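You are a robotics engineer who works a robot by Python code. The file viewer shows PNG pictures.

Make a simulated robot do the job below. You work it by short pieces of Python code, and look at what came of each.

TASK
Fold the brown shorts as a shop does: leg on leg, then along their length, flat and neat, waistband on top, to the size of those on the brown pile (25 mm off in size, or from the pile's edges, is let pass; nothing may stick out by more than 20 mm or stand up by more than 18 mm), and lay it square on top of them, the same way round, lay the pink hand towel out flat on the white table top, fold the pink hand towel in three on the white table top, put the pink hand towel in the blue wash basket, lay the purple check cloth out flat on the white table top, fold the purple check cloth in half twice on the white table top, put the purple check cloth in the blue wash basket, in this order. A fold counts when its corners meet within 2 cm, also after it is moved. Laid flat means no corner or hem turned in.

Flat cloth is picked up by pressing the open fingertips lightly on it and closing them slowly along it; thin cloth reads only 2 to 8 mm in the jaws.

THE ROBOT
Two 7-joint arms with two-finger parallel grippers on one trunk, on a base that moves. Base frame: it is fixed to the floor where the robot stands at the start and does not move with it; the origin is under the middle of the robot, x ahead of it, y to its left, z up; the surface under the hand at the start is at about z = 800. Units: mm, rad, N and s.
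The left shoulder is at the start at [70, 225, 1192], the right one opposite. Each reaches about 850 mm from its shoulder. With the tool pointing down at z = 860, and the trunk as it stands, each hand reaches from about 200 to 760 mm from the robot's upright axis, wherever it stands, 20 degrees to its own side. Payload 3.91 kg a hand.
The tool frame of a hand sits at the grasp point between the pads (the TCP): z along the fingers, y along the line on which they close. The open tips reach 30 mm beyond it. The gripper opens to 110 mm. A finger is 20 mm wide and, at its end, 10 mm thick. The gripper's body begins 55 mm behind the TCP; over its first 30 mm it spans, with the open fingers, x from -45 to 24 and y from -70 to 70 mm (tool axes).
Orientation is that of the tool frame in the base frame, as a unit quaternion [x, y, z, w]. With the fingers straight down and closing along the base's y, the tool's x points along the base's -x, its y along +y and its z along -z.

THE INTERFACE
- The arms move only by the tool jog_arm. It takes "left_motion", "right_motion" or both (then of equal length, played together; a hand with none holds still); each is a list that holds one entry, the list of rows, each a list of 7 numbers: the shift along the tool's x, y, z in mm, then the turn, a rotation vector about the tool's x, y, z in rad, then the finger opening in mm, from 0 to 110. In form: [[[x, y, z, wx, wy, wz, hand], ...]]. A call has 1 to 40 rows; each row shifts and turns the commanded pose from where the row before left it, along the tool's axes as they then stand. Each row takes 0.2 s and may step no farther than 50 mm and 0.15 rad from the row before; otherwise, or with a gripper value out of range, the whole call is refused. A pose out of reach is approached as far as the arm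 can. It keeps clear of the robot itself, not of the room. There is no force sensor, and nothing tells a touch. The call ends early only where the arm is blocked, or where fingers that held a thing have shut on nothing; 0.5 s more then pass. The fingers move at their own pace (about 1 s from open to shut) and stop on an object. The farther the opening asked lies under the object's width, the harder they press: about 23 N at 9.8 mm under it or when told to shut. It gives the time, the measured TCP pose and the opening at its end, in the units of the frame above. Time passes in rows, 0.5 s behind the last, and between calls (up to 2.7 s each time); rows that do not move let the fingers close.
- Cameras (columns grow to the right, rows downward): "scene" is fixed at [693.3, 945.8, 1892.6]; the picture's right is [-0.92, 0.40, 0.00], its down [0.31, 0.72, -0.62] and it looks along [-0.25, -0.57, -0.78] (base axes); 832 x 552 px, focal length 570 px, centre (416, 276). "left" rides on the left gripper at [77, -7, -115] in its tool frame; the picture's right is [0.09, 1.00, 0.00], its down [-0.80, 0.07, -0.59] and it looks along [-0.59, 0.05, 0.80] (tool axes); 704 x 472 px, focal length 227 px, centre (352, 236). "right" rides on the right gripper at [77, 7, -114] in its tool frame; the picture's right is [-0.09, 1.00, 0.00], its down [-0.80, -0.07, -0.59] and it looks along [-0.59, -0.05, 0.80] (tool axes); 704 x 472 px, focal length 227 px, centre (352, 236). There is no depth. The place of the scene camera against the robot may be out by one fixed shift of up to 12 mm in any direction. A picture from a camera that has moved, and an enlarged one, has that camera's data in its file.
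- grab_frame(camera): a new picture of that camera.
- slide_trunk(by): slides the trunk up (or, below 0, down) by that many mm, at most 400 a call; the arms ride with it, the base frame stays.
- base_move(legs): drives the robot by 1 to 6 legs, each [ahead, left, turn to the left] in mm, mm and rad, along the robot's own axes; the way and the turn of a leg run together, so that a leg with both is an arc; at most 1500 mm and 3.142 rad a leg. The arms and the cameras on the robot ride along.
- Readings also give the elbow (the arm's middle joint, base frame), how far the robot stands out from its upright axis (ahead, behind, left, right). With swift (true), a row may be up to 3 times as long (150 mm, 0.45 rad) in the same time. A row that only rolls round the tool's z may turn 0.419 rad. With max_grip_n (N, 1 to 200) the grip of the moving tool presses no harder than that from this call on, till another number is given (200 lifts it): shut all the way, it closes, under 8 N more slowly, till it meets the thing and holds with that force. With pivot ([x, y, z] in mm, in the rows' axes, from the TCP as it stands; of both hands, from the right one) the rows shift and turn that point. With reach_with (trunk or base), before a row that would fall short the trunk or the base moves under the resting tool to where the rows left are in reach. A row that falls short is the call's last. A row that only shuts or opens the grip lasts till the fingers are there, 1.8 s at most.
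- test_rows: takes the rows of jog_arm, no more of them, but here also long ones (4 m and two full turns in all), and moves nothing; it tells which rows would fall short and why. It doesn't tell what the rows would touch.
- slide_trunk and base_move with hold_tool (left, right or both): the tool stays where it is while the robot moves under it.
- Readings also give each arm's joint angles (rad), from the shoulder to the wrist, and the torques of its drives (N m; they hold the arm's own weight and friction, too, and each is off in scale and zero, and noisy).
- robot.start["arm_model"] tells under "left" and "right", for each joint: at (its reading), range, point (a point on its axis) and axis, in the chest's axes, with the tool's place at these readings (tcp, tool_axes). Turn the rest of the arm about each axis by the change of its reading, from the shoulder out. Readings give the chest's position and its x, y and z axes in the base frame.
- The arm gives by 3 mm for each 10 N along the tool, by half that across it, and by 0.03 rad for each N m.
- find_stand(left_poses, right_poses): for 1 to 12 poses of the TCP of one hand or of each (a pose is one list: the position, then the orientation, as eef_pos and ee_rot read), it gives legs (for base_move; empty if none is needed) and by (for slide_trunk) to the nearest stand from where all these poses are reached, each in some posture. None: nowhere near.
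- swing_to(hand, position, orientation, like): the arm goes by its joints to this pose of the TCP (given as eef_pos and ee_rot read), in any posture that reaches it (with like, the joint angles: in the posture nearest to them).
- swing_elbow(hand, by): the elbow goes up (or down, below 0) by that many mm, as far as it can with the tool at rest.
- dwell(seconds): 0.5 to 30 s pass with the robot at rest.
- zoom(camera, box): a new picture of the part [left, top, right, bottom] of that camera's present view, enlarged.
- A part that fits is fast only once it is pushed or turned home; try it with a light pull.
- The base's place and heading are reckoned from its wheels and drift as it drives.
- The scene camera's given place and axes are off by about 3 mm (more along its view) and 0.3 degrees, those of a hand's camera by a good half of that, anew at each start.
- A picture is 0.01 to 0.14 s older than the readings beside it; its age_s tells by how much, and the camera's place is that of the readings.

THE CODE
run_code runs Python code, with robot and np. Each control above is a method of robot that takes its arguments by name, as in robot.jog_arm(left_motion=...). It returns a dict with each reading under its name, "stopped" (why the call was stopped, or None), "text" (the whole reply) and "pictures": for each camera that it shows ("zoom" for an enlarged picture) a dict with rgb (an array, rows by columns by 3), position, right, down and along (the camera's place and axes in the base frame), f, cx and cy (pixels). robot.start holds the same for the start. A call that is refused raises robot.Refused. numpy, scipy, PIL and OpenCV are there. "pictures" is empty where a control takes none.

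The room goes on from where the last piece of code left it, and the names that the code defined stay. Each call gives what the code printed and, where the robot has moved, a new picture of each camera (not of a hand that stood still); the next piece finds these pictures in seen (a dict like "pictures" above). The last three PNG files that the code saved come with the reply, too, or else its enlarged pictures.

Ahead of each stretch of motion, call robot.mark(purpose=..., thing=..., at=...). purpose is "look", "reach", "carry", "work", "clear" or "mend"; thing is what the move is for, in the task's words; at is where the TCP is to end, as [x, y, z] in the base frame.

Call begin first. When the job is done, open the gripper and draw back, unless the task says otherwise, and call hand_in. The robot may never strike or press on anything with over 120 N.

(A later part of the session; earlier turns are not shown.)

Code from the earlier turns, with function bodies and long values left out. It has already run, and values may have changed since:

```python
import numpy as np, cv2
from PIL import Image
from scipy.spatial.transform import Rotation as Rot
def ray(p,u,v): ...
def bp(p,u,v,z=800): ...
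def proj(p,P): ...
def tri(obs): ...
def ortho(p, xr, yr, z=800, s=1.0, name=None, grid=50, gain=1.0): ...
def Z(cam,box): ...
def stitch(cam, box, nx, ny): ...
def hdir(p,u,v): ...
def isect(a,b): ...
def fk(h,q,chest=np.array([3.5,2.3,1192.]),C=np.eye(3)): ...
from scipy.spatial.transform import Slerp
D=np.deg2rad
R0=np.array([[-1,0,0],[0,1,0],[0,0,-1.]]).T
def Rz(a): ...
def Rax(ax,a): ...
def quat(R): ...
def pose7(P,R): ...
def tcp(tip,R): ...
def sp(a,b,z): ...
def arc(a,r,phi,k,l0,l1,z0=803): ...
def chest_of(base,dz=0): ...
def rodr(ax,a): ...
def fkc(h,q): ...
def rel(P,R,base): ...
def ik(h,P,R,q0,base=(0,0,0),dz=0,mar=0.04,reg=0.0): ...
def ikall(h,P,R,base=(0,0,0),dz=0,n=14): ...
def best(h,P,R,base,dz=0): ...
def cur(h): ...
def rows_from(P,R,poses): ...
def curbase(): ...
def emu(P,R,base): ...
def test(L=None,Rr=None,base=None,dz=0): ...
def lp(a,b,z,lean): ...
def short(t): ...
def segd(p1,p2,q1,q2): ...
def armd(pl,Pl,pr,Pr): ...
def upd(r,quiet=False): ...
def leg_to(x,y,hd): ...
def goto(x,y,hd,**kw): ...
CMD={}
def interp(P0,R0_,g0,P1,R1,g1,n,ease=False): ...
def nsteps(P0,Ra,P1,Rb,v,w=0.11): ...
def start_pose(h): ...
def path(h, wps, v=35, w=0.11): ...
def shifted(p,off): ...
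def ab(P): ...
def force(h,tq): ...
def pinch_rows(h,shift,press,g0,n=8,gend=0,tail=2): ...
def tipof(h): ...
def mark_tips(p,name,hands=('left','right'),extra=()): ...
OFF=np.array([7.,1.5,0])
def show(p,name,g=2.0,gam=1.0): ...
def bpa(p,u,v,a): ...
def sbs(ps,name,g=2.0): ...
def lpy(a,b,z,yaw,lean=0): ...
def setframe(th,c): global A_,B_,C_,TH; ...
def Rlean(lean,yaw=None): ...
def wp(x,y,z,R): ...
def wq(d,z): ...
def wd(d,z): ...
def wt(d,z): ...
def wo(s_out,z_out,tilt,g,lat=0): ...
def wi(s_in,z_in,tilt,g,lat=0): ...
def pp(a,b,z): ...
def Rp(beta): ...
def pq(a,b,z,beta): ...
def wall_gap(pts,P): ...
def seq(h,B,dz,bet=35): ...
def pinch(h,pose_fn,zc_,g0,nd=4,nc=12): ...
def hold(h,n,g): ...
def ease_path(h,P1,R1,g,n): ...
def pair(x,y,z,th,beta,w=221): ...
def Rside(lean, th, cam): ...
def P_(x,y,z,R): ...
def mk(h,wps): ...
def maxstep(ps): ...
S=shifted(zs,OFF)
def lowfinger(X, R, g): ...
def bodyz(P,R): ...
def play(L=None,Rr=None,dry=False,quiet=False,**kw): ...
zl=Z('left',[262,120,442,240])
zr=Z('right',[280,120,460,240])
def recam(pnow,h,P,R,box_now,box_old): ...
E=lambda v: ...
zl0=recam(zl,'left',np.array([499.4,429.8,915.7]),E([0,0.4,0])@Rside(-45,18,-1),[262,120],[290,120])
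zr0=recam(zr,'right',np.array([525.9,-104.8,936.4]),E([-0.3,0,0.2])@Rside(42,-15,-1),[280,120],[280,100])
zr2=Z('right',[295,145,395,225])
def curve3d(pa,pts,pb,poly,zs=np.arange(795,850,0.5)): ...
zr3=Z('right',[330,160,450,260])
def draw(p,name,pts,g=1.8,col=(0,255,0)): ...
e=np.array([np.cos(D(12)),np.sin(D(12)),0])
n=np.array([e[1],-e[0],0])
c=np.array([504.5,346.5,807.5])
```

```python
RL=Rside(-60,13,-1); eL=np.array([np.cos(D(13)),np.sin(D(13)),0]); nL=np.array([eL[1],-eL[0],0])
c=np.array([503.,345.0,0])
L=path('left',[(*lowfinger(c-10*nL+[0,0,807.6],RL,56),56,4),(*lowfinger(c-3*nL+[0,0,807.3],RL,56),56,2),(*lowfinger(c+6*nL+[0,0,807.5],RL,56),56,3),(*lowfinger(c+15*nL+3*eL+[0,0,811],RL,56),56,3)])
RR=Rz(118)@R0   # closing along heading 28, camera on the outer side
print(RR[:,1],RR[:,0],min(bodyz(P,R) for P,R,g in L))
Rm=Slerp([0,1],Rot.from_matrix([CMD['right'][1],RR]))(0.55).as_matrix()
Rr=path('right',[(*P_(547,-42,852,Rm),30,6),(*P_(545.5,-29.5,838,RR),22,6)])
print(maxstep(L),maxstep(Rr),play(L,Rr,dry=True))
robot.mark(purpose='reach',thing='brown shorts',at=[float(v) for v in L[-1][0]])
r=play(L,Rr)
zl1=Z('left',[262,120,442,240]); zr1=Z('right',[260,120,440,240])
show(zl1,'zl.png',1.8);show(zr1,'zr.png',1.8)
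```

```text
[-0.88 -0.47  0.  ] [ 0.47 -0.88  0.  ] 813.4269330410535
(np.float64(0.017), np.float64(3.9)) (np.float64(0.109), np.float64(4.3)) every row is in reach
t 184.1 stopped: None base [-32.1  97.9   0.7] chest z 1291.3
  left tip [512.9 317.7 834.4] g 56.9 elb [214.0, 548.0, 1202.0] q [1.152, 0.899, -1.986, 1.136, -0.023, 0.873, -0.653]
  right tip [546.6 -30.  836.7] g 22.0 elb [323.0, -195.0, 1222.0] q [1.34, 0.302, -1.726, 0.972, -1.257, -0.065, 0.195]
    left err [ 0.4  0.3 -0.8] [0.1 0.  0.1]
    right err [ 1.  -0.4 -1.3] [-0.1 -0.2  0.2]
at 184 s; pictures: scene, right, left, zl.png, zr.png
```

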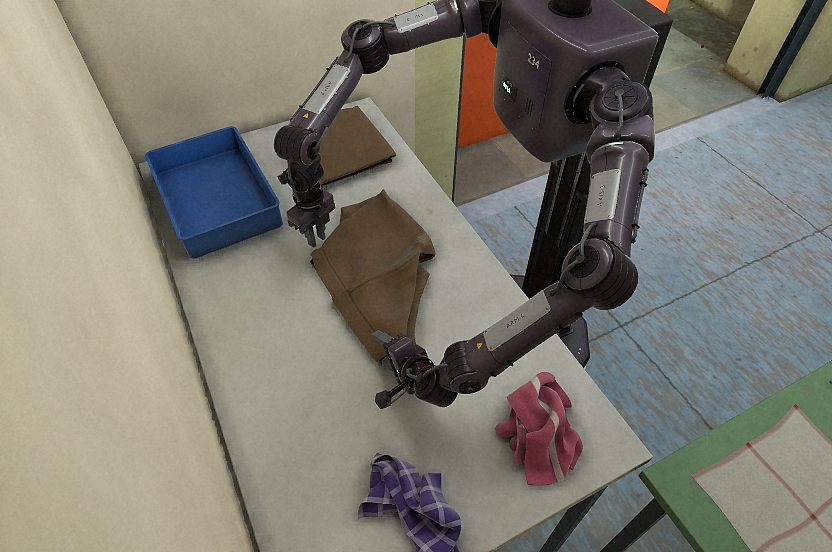

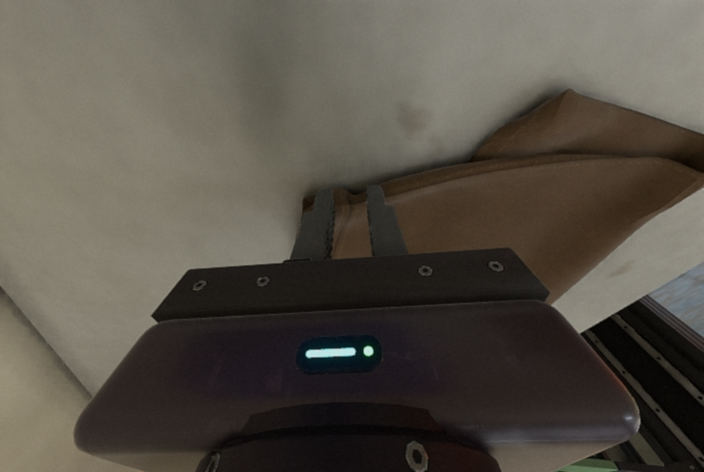

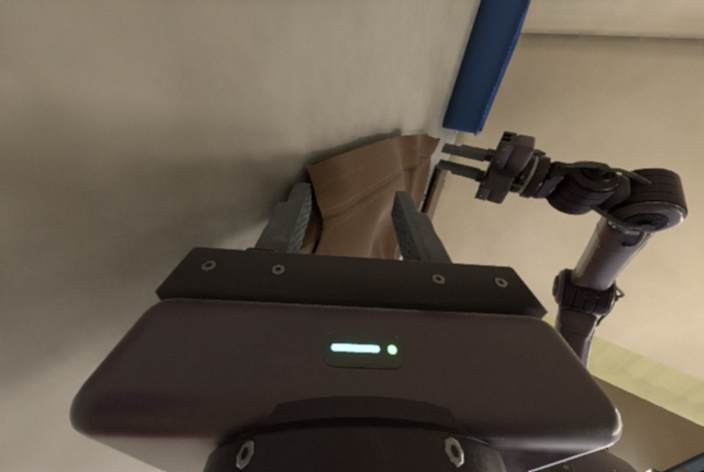

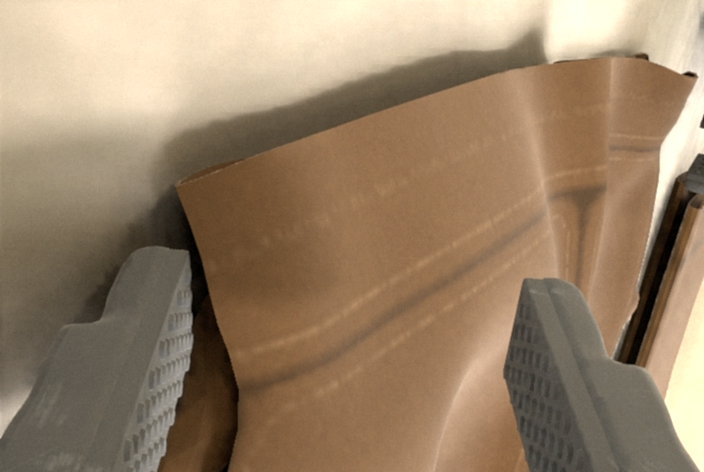

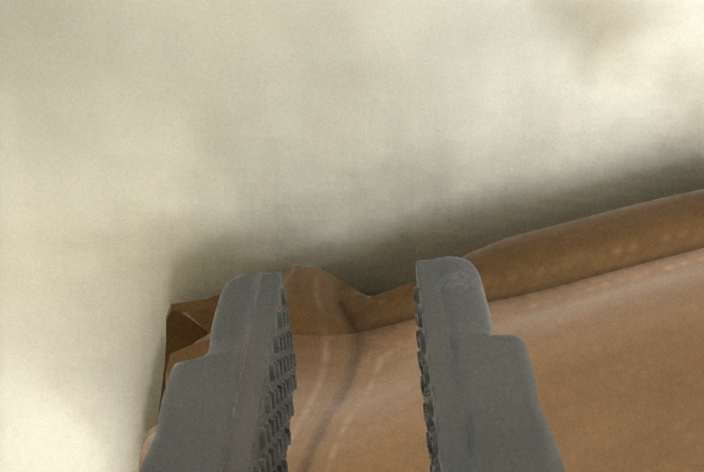

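```python
old=[(524.2,349.7,805),(513.4,348,809.5),(502.3,344.6,814),(493.5,343.6,820),(489,343.5,823)]
P,R=cur('left');yd=R[:,1]*(1 if R[2,1]<0 else -1)
face=[P+R[:,2]*(30-d)+yd*28.4+R[:,0]*a for d in(0,10,20) for a in(-10,10)]
im=np.clip(zl1['rgb']*1.8,0,255).astype(np.uint8).copy()
for X in old: u=proj(zl1,np.array(X));cv2.circle(im,(int(u[0]),int(u[1])),3,(0,255,0),-1)
for X in face: u=proj(zl1,X);cv2.circle(im,(int(u[0]),int(u[1])),3,(255,0,0),-1)
Image.fromarray(im).save('zl.png')
print(np.round(face,1))
zs1=shifted(Z('scene',[350,310,440,400]),OFF);show(zs1,'zs.png',1.8)
for z in(803,807,811,815): print(z,bp(zl1,177,184,z).round(1),proj(zs1,bp(zl1,177,184,z)).round())
```

```text
[[499.9 329.3 809.8]
 [519.4 333.9 809.8]
 [498.  337.8 814.8]
 [517.4 342.3 814.8]
 [496.  346.2 819.8]
 [515.5 350.7 819.8]]
803 [529.7 331.8 803. ] [298. 316.]
807 [530.8 337.  807. ] [299. 323.]
811 [532.  342.2 811. ] [301. 331.]
815 [533.1 347.4 815. ] [303. 338.]
at 184 s; pictures: zl.png, zs.png
```

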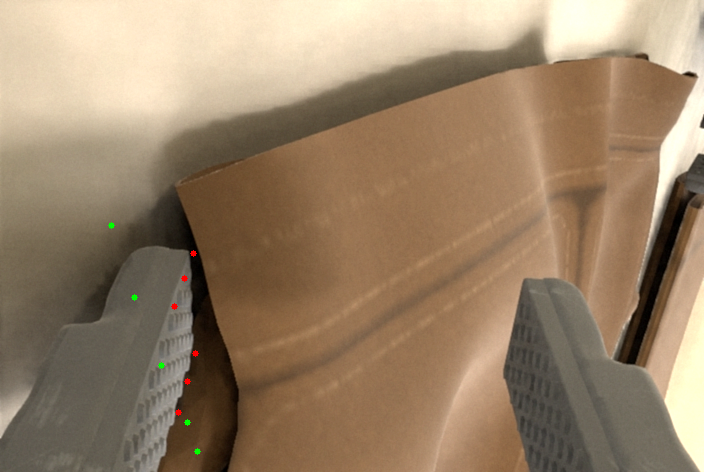

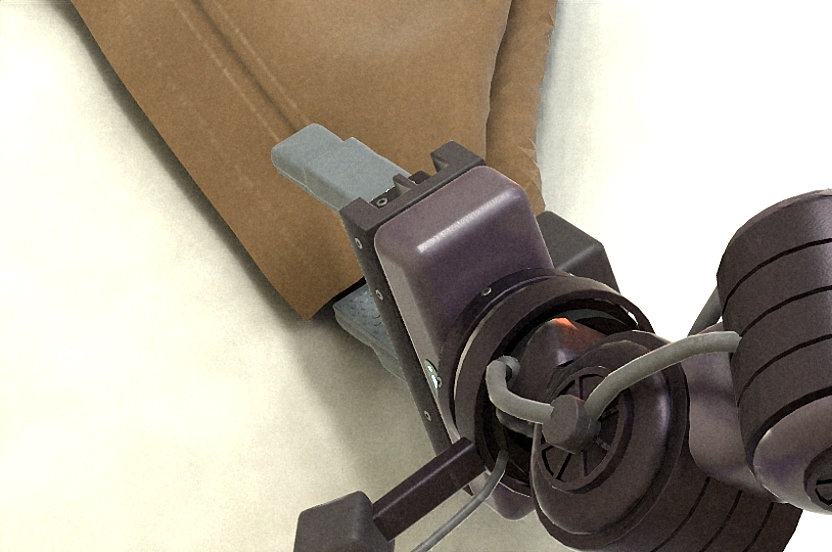

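```python
c1=c+15*nL+3*eL
wps=[(-5,-8,812.5,2),(-4,-13,813,1),(7,-12,813,3),(8,-5,822,3),(16,1,820,3)]
L=path('left',[(*lowfinger(c1+a*nL+b*eL+[0,0,z],RL,56),56,n) for a,b,z,n in wps])
robot.mark(purpose='reach',thing='brown shorts',at=[float(v) for v in L[-1][0]])
r=play(L,None)
zl2=Z('left',[262,120,442,240]);show(zl2,'zl.png',1.8)
zs2=shifted(Z('scene',[350,310,440,400]),OFF);show(zs2,'zs.png',1.8)
```

```text
t 186.9 stopped: None base [-32.1  97.9   0.6] chest z 1291.3
  left tip [517.7 302.5 843.7] g 56.9 elb [217.0, 547.0, 1206.0] q [1.175, 0.897, -1.979, 1.176, -0.047, 0.836, -0.648]
  right tip [546.5 -30.3 836. ] g 22.0 elb [323.0, -195.0, 1221.0] q [1.339, 0.302, -1.726, 0.972, -1.255, -0.065, 0.195]
    left err [ 0.6  0.4 -0.5] [0.1 0.  0.1]
at 187 s; pictures: scene, left, zl.png, zs.png
```

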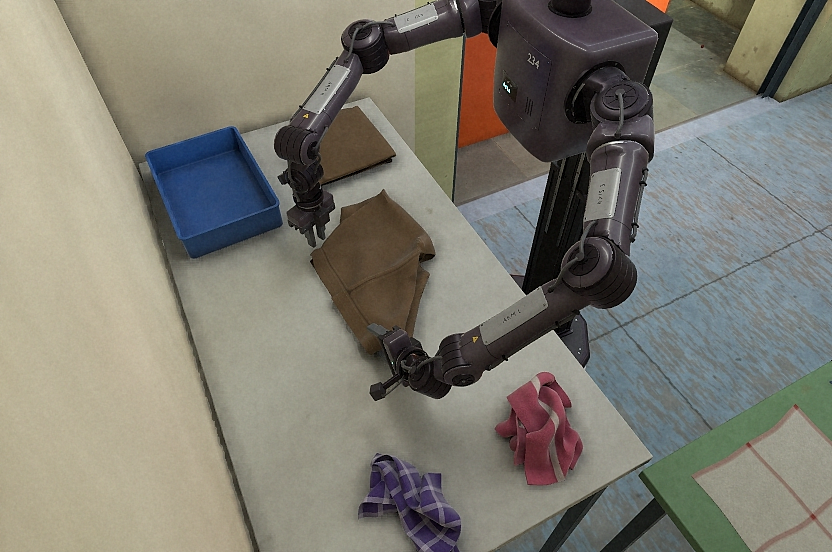

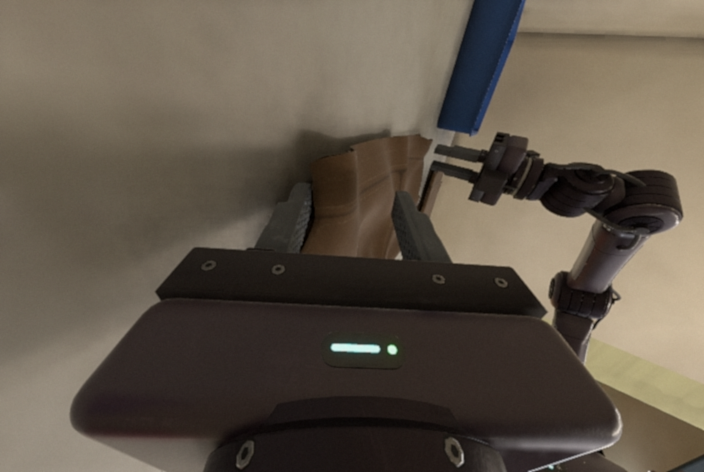

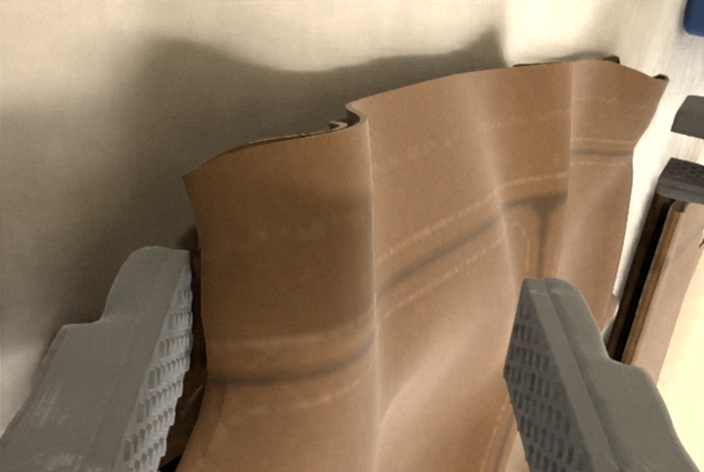

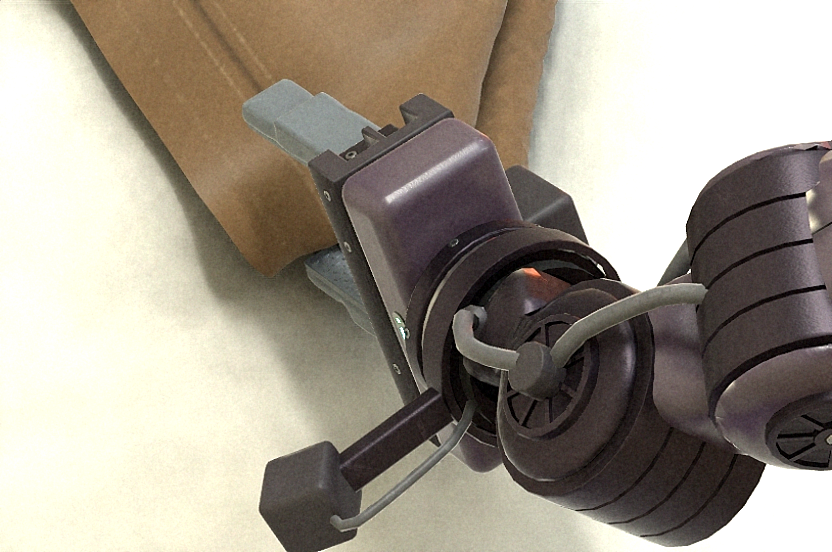

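```python
zr1=Z('right',[260,120,440,240])
polyzr=[(254,148),(300,205),(335,240),(350,275),(351,300),(347,340),(355,365),(372,382),(400,397),(428,413)]
curve3d(zr1,[(170,305),(215,297),(285,268),(305,265),(330,275),(350,289),(368,295),(410,282)],zr,polyzr)
polyzr0=[(276,95),(310,130),(340,157),(353,185),(355,222),(368,238),(385,248),(425,272),(500,350),(575,435)]
curve3d(zr1,[(170,305),(215,297),(285,268),(305,265),(330,275),(350,289),(368,295),(410,282),(480,248),(530,232),(600,215)],zr0,polyzr0)
P,R=cur('right')
foot=[np.array([*(P+R[:,1]*s*(11+t)+R[:,0]*a)[:2],806]) for s in(-1,1) for t in(0,10) for a in(-10,10)]
print(np.round(foot,1))
draw(zr1,'zr.png',foot)
```

```text
(170, 305) [581.3  -6.9 811.5] 0.2
(215, 297) [573.1 -11.1 809. ] 0.7
(285, 268) [561.7 -23.4 809.5] 0.5
(305, 265) [558.3 -26.3 811. ] 0.2
(330, 275) [552.8 -26.5 811.5] 0.2
(350, 289) [547.9 -25.4 812. ] 0.4
(368, 295) [544.6 -27.2 815.5] 0.3
(410, 282) [538.6 -34.4 818.5] 0.5
(170, 305) [581.3  -8.6 814.5] 0.2
(215, 297) [573.2 -12.4 811.5] 0.2
(285, 268) [562.2 -25.7 814.5] 0.2
(305, 265) [559. -29. 817.] 0.2
(330, 275) [553.2 -27.6 814. ] 0.2
(350, 289) [548.1 -26.1 813.5] 0.2
(368, 295) [544.8 -27.7 816.5] 0.3
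(410, 282) [538.7 -34.6 819. ] 0.1
(480, 248) [527.2 -44.1 812. ] 0.1
(530, 232) [519.8 -51.1 812.5] 0.6
(600, 215) [508.3 -59.2 811. ] 0.3
[[551.4 -16.2 806. ]
 [560.8 -33.8 806. ]
 [560.2 -11.5 806. ]
 [569.6 -29.1 806. ]
 [532.  -26.6 806. ]
 [541.4 -44.2 806. ]
 [523.2 -31.3 806. ]
 [532.6 -48.9 806. ]]
at 187 s; pictures: zr.png
```

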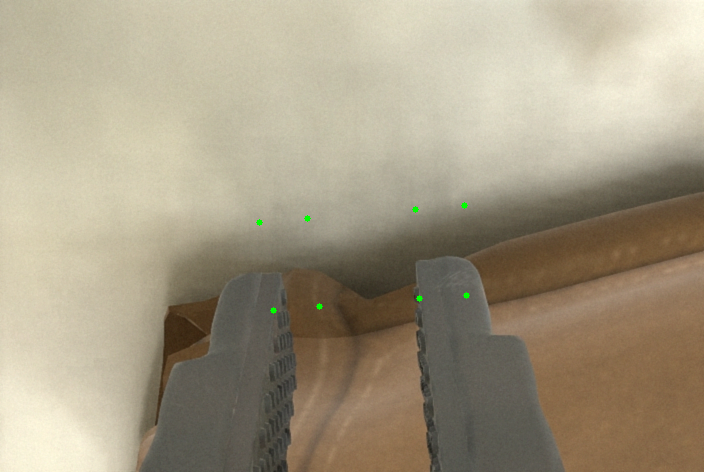

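```python
P0,R0L=CMD['left']
RLv=Rside(0,13,-1)
L=path('left',[(*lowfinger(c1-14*nL-1*eL+[0,0,820],RL,56),56,3),(*lowfinger(c1-26*nL-2*eL+[0,0,828],Rside(-54,13,-1),56),56,2),(*P_(510,335,872,Rside(-25,13,-1)),48,5),(*P_(517,320,858,RLv),44,4)])
RR=Rz(124)@R0; eR=np.array([np.cos(D(34)),np.sin(D(34)),0]); nR=np.array([-eR[1],eR[0],0])
cR=np.array([579.,-7,0])-27*eR
Rr=path('right',[(*P_(*(cR-14*nR)[:2],836,RR),44,8)])
Rr+=[Rr[-1]]*(len(L)-len(Rr))
print(maxstep(L),play(L,Rr,dry=True))
robot.mark(purpose='reach',thing='brown shorts',at=[float(v) for v in L[-1][0]])
r=play(L,Rr)
zl3=Z('left',[262,120,442,240]); zr4=Z('right',[260,120,440,240])
show(zl3,'zl.png',1.8);show(zr4,'zr.png',1.8)
```

```text
(np.float64(0.109), np.float64(10.0)) every row is in reach
t 190.9 stopped: None base [-32.1  97.9   0.6] chest z 1292.0
  left tip [517.3 319.4 858. ] g 43.9 elb [304.0, 457.0, 1301.0] q [1.648, 0.508, -2.204, 1.33, -0.998, 0.199, -0.49]
  right tip [564.6 -35.2 835.5] g 44.3 elb [328.0, -176.0, 1224.0] q [1.353, 0.239, -1.765, 0.833, -1.244, 0.002, 0.03]
    left err [ 0.4 -0.5  0. ] [-0.1  0.1  0.1]
    right err [ 0.2 -1.4 -0.5] [-0.1  0.1 -0.1]
at 191 s; pictures: scene, right, left, zl.png, zr.png
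```

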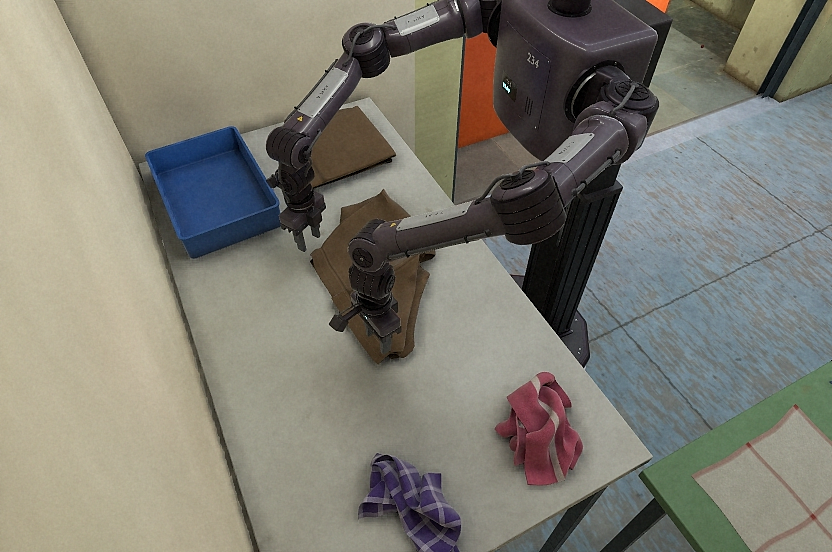

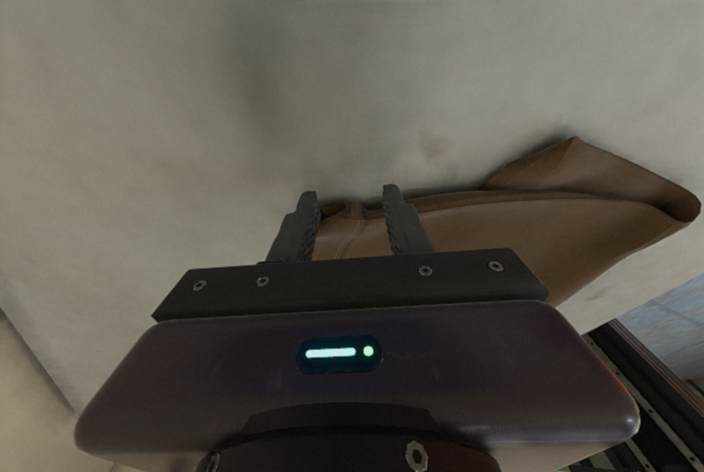

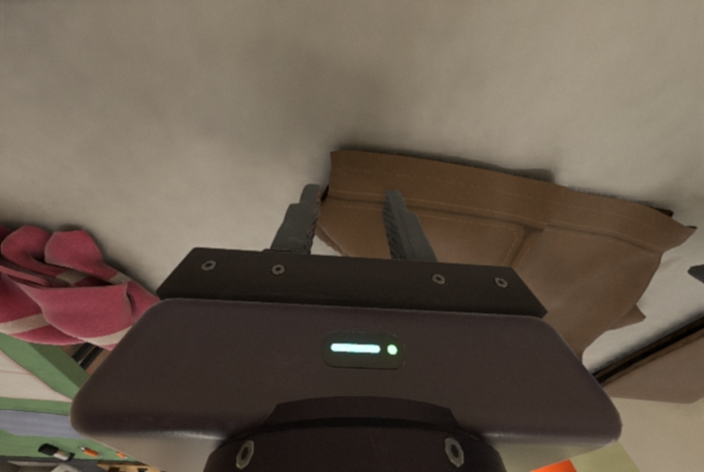

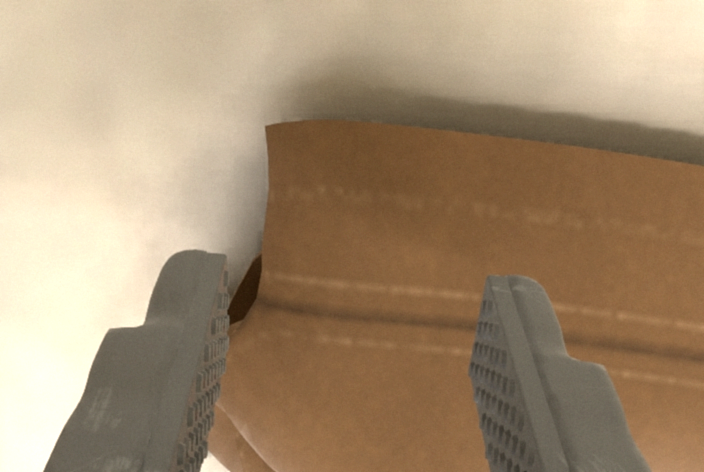

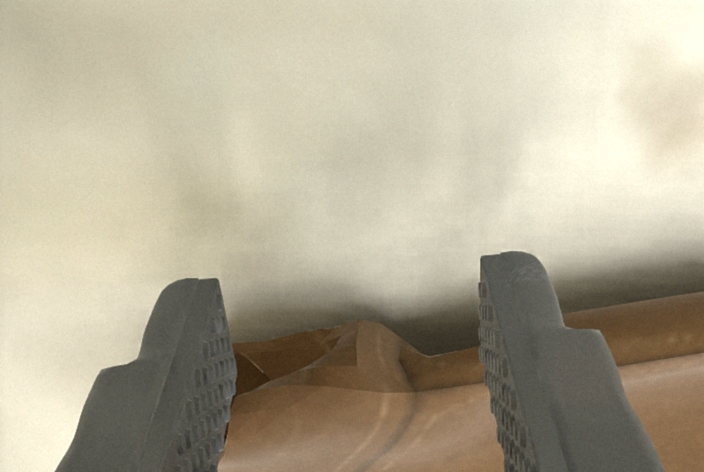

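```python
zs3=shifted(Z('scene',[350,310,440,400]),OFF);show(zs3,'zs.png',1.8)
for z in(803,807,811): print(z,bp(zl3,266,126,z).round(1),bp(zl3,400,124,z).round(1),bp(zl3,600,152,z).round(1))
print('base',bp(zl3,260,305,820).round(1),'bunch',bp(zl3,258,257,802).round(1))
polyzr=[(254,148),(300,205),(335,240),(350,275),(351,300),(347,340),(355,365),(372,382),(400,397),(428,413)]
curve3d(zr4,[(237,344),(280,337),(330,327),(362,320),(400,340),(430,356),(470,348)],zr,polyzr)
def footprint(P,R,g,z):
    return [np.array([*(P+R[:,1]*s*(g/2+t)+R[:,0]*a)[:2],z]) for s in(-1,1) for t in(0,10) for a in(-10,10)]
draw(zr4,'zr.png',footprint(np.array([*cR[:2],0]),RR,44,809))
```

```text
803 [528.9 343.9 803. ] [538.4 316.  803. ] [546.6 271.3 803. ]
807 [530.1 343.9 807. ] [539.4 316.6 807. ] [547.4 272.7 807. ]
811 [531.3 344.  811. ] [540.5 317.1 811. ] [548.3 274.2 811. ]
base [495.  335.1 820. ] bunch [497.9 337.9 802. ]
(237, 344) [580.4  -6.4 810.5] 0.6
(280, 337) [572.8 -12.  809.5] 0.4
(330, 327) [563.8 -18.2 807. ] 0.3
(362, 320) [559.1 -24.2 809.5] 0.2
(400, 340) [549.6 -24.2 810. ] 0.3
(430, 356) [543.2 -25.8 814. ] 0.2
(470, 348) [538.  -32.9 817. ] 0.3
at 191 s; pictures: zs.png, zr.png
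```

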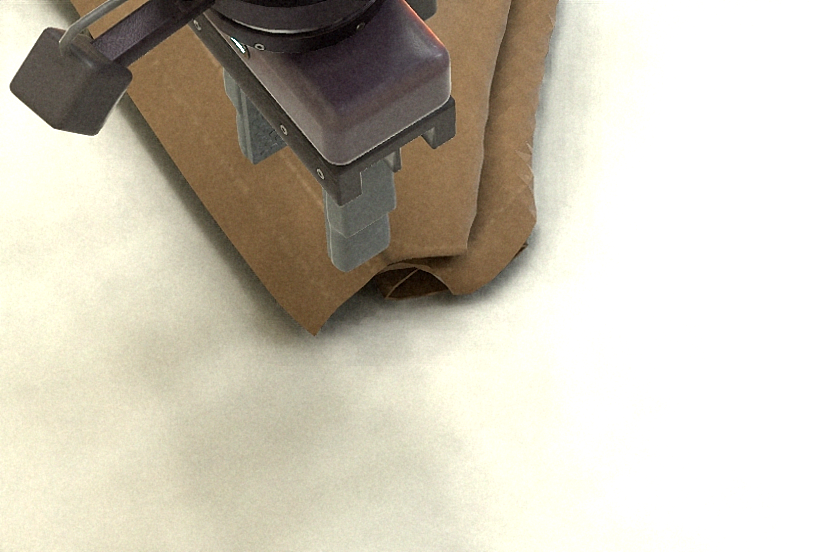

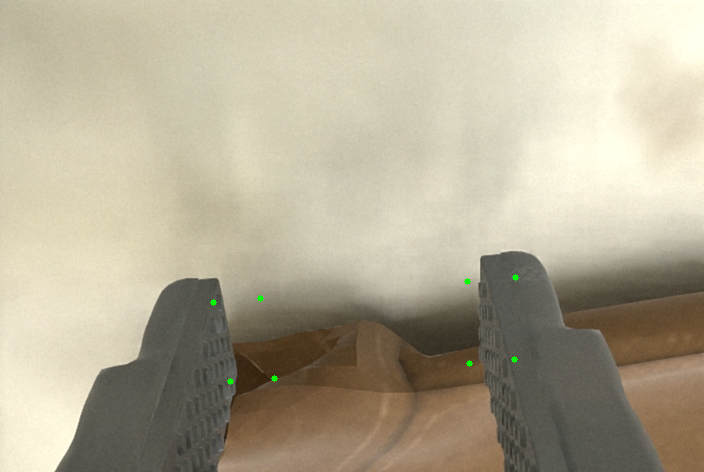

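```python
RLv=Rside(0,14,-1); eL=np.array([np.cos(D(14)),np.sin(D(14)),0]); nL=np.array([eL[1],-eL[0],0])
cL=np.array([528.,309,0]); cR2=cR+1.5*eR
fl=lambda z:P_(cL[0],cL[1],z,RLv)
L=path('left',[(*fl(825),40,4),(*fl(808),40,3),(*fl(799.8),40,2),(*fl(799.8),40,2)])
L+=[(*fl(799.8),float(g)) for g in np.linspace(40,4,10)[1:-1]]+[(*fl(799.8),0.)]*3
Rr=path('right',[(*P_(*(cR2-11*nR)[:2],825,RR),46,2),(*P_(*(cR2-1*nR)[:2],814,RR),46,3),(*P_(*cR2[:2],806,RR),46,2),(*P_(*cR2[:2],799.0,RR),46,2)])
robot.mark(purpose='mend',thing='brown shorts',at=[float(v) for v in L[-1][0]])
r=play(L,Rr)
zr5=Z('right',[260,120,440,240]);show(zr5,'zr.png',1.8)
zs=shifted(Z('scene',[290,220,450,380]),OFF);show(zs,'zs.png',1.8)
```

```text
t 196.0 stopped: None base [-32.1  97.9   0.6] chest z 1292.1
  left tip [530.  305.3 804.5] g 10.8 elb [317.0, 425.0, 1261.0] q [1.503, 0.391, -2.21, 1.121, -0.925, 0.215, -0.517]
  right tip [559.  -21.7 801.3] g 46.1 elb [325.0, -157.0, 1205.0] q [1.288, 0.173, -1.785, 0.738, -1.18, 0.0, 0.012]
    left err [ 2.  -3.5  4.7] [-0.3 -0.  -0.3]
    right err [ 0.9 -0.6  2.3] [ 0.4 -0.3  0.1]
at 196 s; pictures: scene, right, left, zr.png, zs.png
```

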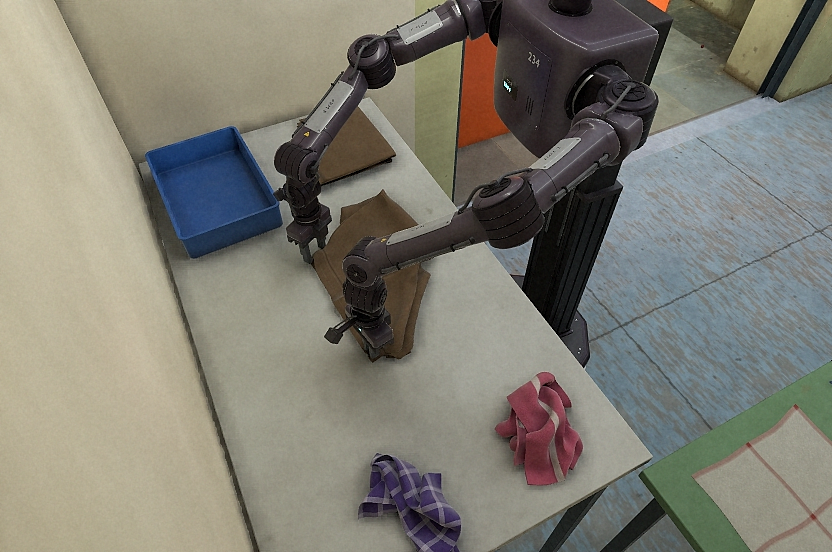

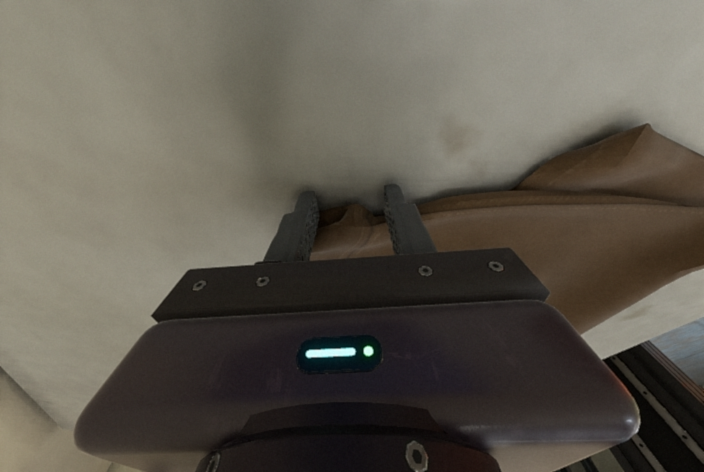

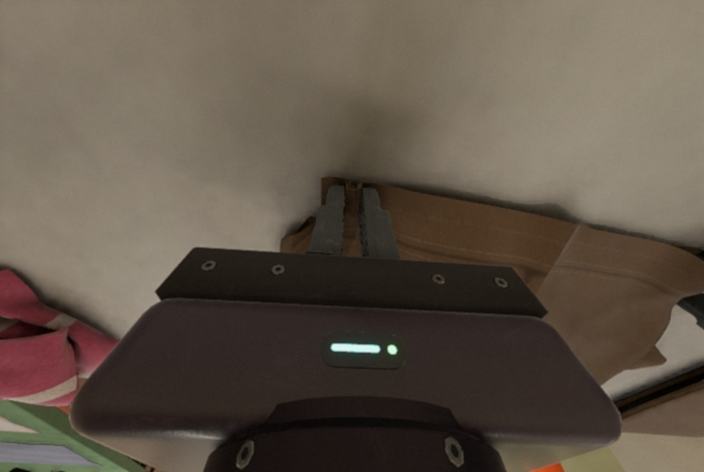

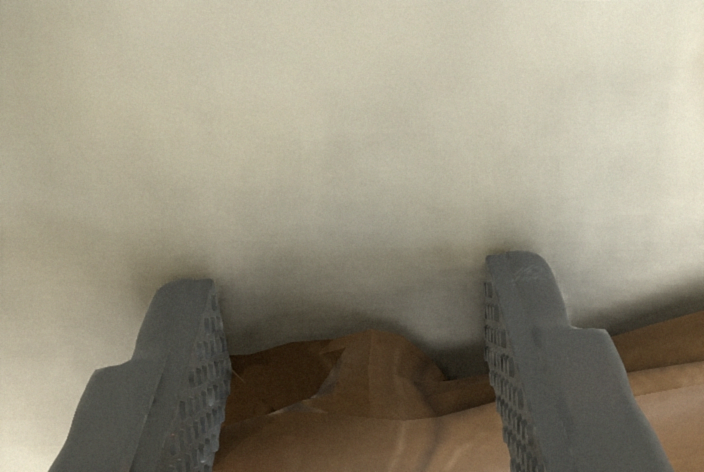

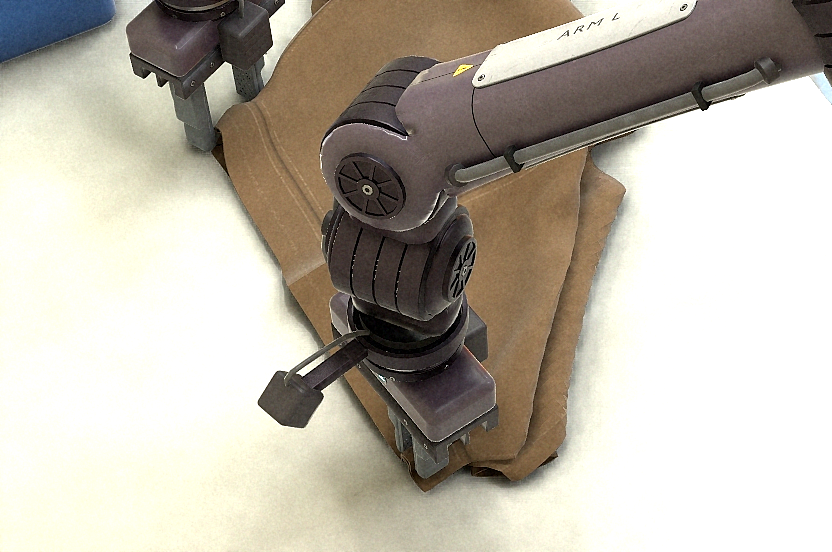

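```python
zl4=Z('left',[302,150,402,217]);show(zl4,'zl.png',2.2)
zs=shifted(Z('scene',[355,330,415,380]),OFF);show(zs,'zs.png',2.0)
zl5=Z('left',[540,200,704,330]);show(zl5,'zl2.png',2.2)
```

```text
at 196 s; pictures: zl.png, zs.png, zl2.png
```

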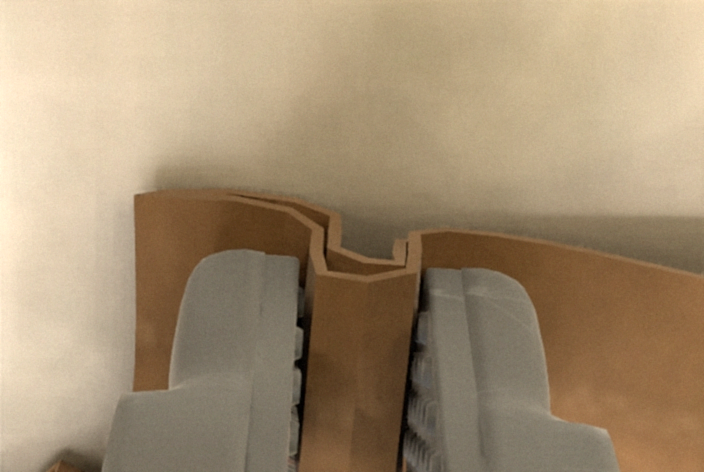

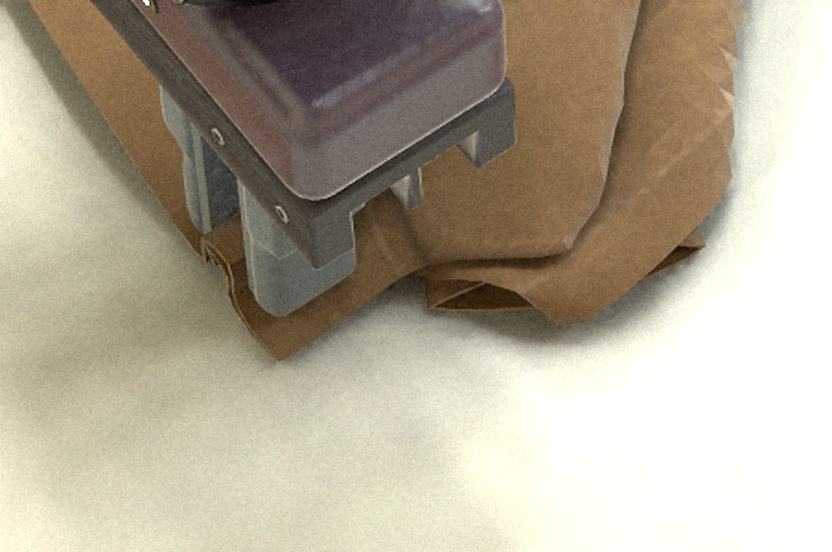

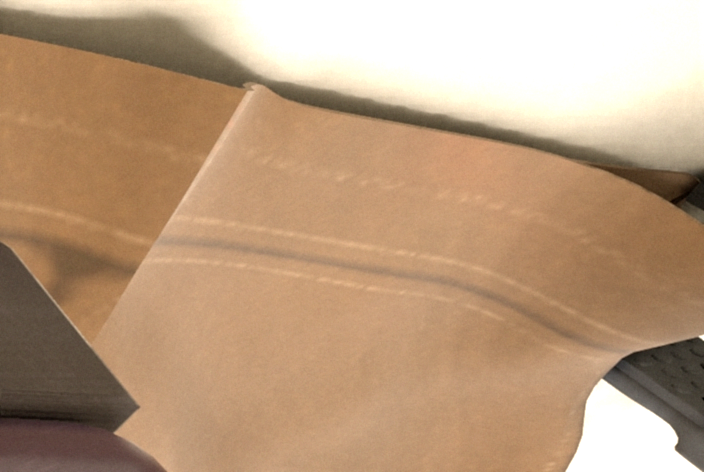

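```python
p1=cL-8*nL;p2=cL-22*nL
L=path('left',[(*P_(p1[0],p1[1],814,RLv),0,2),(*P_(p2[0],p2[1],820,RLv),0,4)])
robot.mark(purpose='mend',thing='brown shorts',at=[float(v) for v in L[-1][0]])
r=play(L,None)
zr5=Z('right',[260,140,440,260]);show(zr5,'zr.png',2.0)
zl5=Z('left',[500,180,704,330]);show(zl5,'zl2.png',2.0)
zs=shifted(Z('scene',[295,225,375,305]),OFF);show(zs,'zs.png',1.8)
```

```text
t 197.6 stopped: None base [-32.1  97.9   0.7] chest z 1292.0
  left tip [523.  329.9 820.2] g 10.4 elb [308.0, 448.0, 1276.0] q [1.553, 0.475, -2.211, 1.213, -0.948, 0.195, -0.531]
  right tip [558.9 -21.6 799.5] g 45.7 elb [325.0, -156.0, 1204.0] q [1.286, 0.169, -1.787, 0.737, -1.183, -0.002, 0.012]
    left err [ 0.4 -0.5  0.2] [ 0.1  0.1 -0.2]
at 198 s; pictures: scene, left, zr.png, zl2.png, zs.png
```

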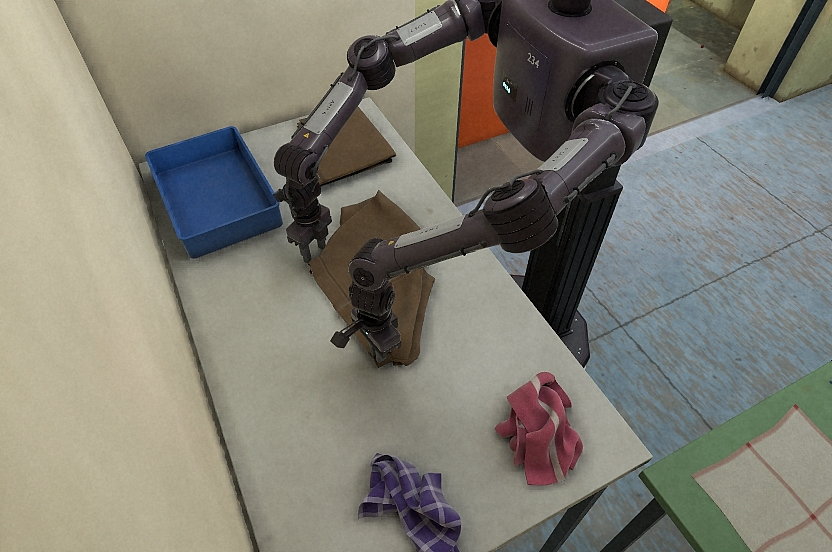

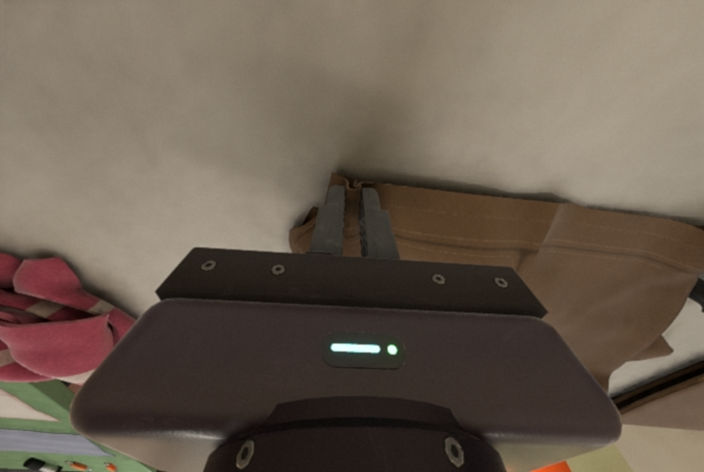

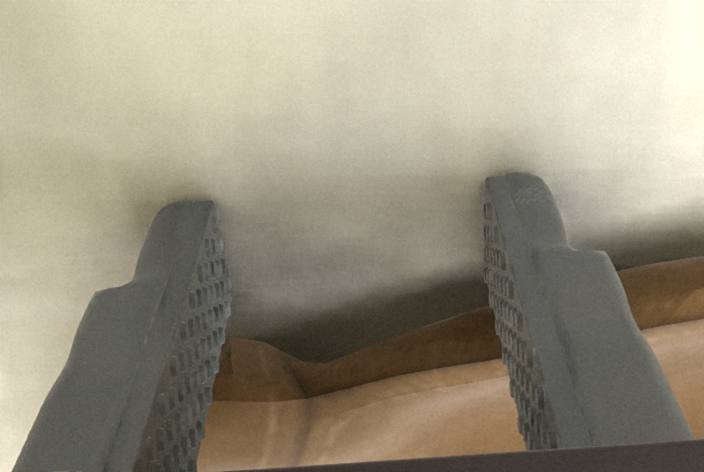

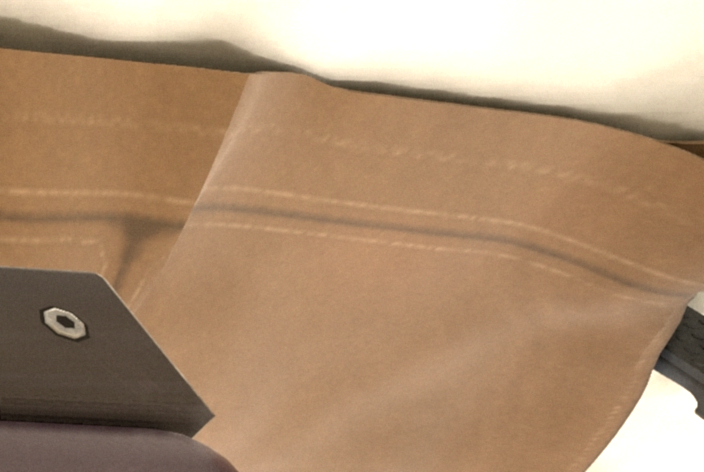

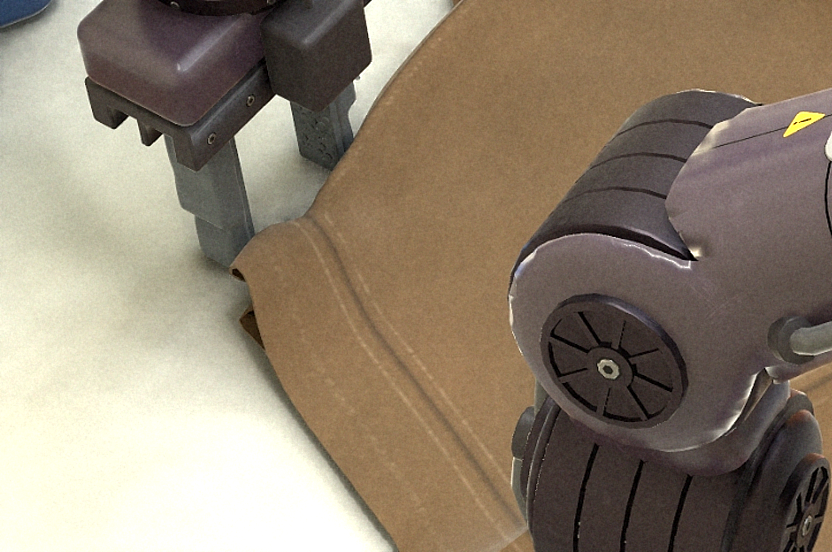

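```python
print('corner pt',bp(zs,240,322,807).round(1),'hump',bp(zs,232,270,828).round(1))
RR=Rside(45,25,-1); eR=np.array([np.cos(D(25)),np.sin(D(25)),0]); nR=np.array([-eR[1],eR[0],0])
m=np.array([584.,10,0])
P0,Ra=CMD['right']
Rr=path('right',[(P0+np.array([2,-6,28]),Ra,50,2),(*lowfinger(m-26*nR+[0,0,826],RR,60),60,11)])
print(maxstep(Rr),play(None,Rr,dry=True),min(bodyz(P,R) for P,R,g in Rr))
for P,R,g in Rr[::3]: print((P+30*R[:,2]+R[:,1]*g/2).round(),(P+30*R[:,2]-R[:,1]*g/2).round())
```

```text
corner pt [589.5  33.4 807. ] hump [587.4  27.2 828. ]
(np.float64(0.144), np.float64(14.4)) right hand would fall short: row 13 (row 13: the arm is stretched; short by 4.0 mm and 0.122 rad; the last pose is in reach with the trunk moved by -50.0 mm) 857.8198051533946
[539. -38. 813.] [579. -11. 813.]
[550. -39. 826.] [584.  -1. 833.]
[566. -34. 825.] [585.  14. 844.]
[581. -25. 825.] [582.  23. 856.]
[595. -14. 826.] [577.  25. 868.]
at 198 s; pictures: scene
```

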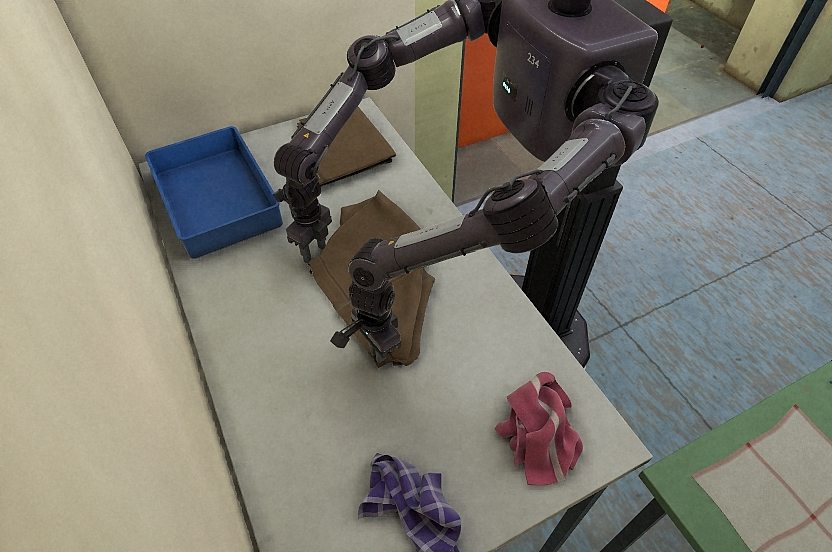

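```python
m=np.array([580.,22,0])
for lean,th,dz in [(45,25,0),(45,10,0),(40,15,0),(45,0,0),(45,25,-100),(45,35,-100),(52,25,-100),(52,35,-100)]:
    R_=Rside(lean,th,-1); n_=np.array([-np.sin(D(th)),np.cos(D(th)),0])
    ps=[(P0+np.array([2,-6,28]),Ra,50),(*lowfinger(m-26*n_+[0,0,826],R_,60),60),(*lowfinger(m+10*n_+[0,0,806],R_,60),60),(*lowfinger(m-25*n_+[0,0,806],R_,60),60)]
    print(lean,th,dz,short(test(None,ps,dz=dz))[:200])
print([ (j['range']) for j in robot.start['arm_model']['right']['joints']] if 'joints' in robot.start['arm_model']['right'] else robot.start['arm_model']['right'].keys())
```

```text
45 25 0 right hand would fall short: row 2, 3, 4 (row 2: the arm is stretched; short by 3.0 mm and 0.087 rad; the last pose is in reach with the trunk moved by -50.0 mm)
45 10 0 every row is in reach
40 15 0 every row is in reach
45 0 0 every row is in reach
45 25 -100 every row is in reach
45 35 -100 every row is in reach
52 25 -100 every row is in reach
52 35 -100 right hand would fall short: row 2, 4 (row 2: the arm is stretched; short by 3.0 mm and 0.105 rad; the last pose is in reach with the trunk moved by -100.0 mm)
dict_keys(['at', 'range', 'point', 'axis', 'slides', 'tcp', 'tool_axes'])
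at 198 s; pictures: scene
```

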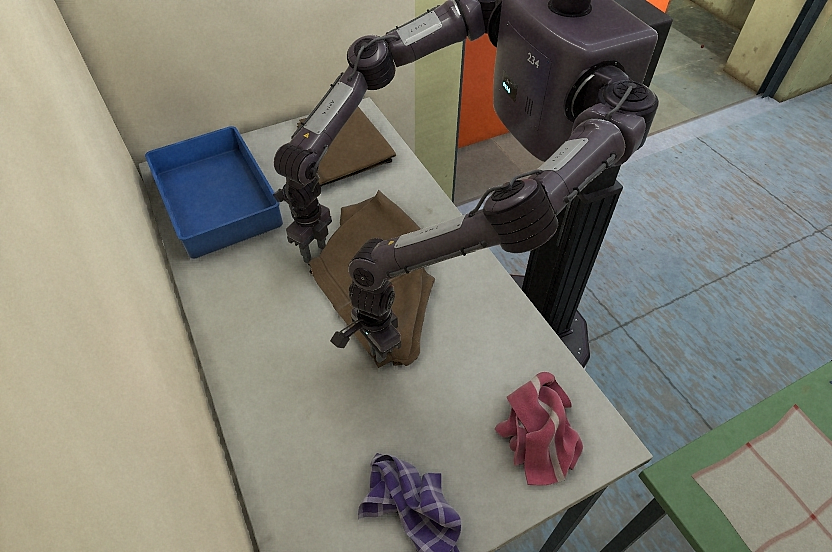

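```python
RR=Rside(45,10,-1); eR=np.array([np.cos(D(10)),np.sin(D(10)),0]); nR=np.array([-eR[1],eR[0],0])
Rr=path('right',[(P0+np.array([2,-10,28]),Ra,50,2),(*lowfinger(m-26*nR+[0,0,826],RR,64),64,10)])
print(maxstep(Rr))
robot.mark(purpose='mend',thing='brown shorts',at=[float(v) for v in Rr[-1][0]])
r=play(None,Rr)
zr6=Z('right',[320,130,440,210]);show(zr6,'zr.png',2.2)
print(robot.start['arm_model']['right']['range'])
```

```text
(np.float64(0.137), np.float64(14.9))
t 201.2 stopped: None base [-32.1  97.9   0.6] chest z 1291.3
  left tip [523.3 329.1 820.2] g 10.4 elb [308.0, 448.0, 1275.0] q [1.555, 0.475, -2.211, 1.215, -0.949, 0.194, -0.529]
  right tip [581.3  17.2 848. ] g 62.6 elb [321.0, -180.0, 1203.0] q [1.297, 0.246, -2.023, 0.534, -0.702, 1.023, -1.077]
    right err [ 0.7 -1.5 -0.6] [-0.   0.2 -0.1]
[[-1.15192, 2.96706], [-0.40143, 2.56563], [-2.56563, 2.56563], [0.03491, 2.51327], [-1.46608, 1.46608], [-2.00713, 2.00713], [-3.00197, 3.00197]]
at 201 s; pictures: scene, right, zr.png
```

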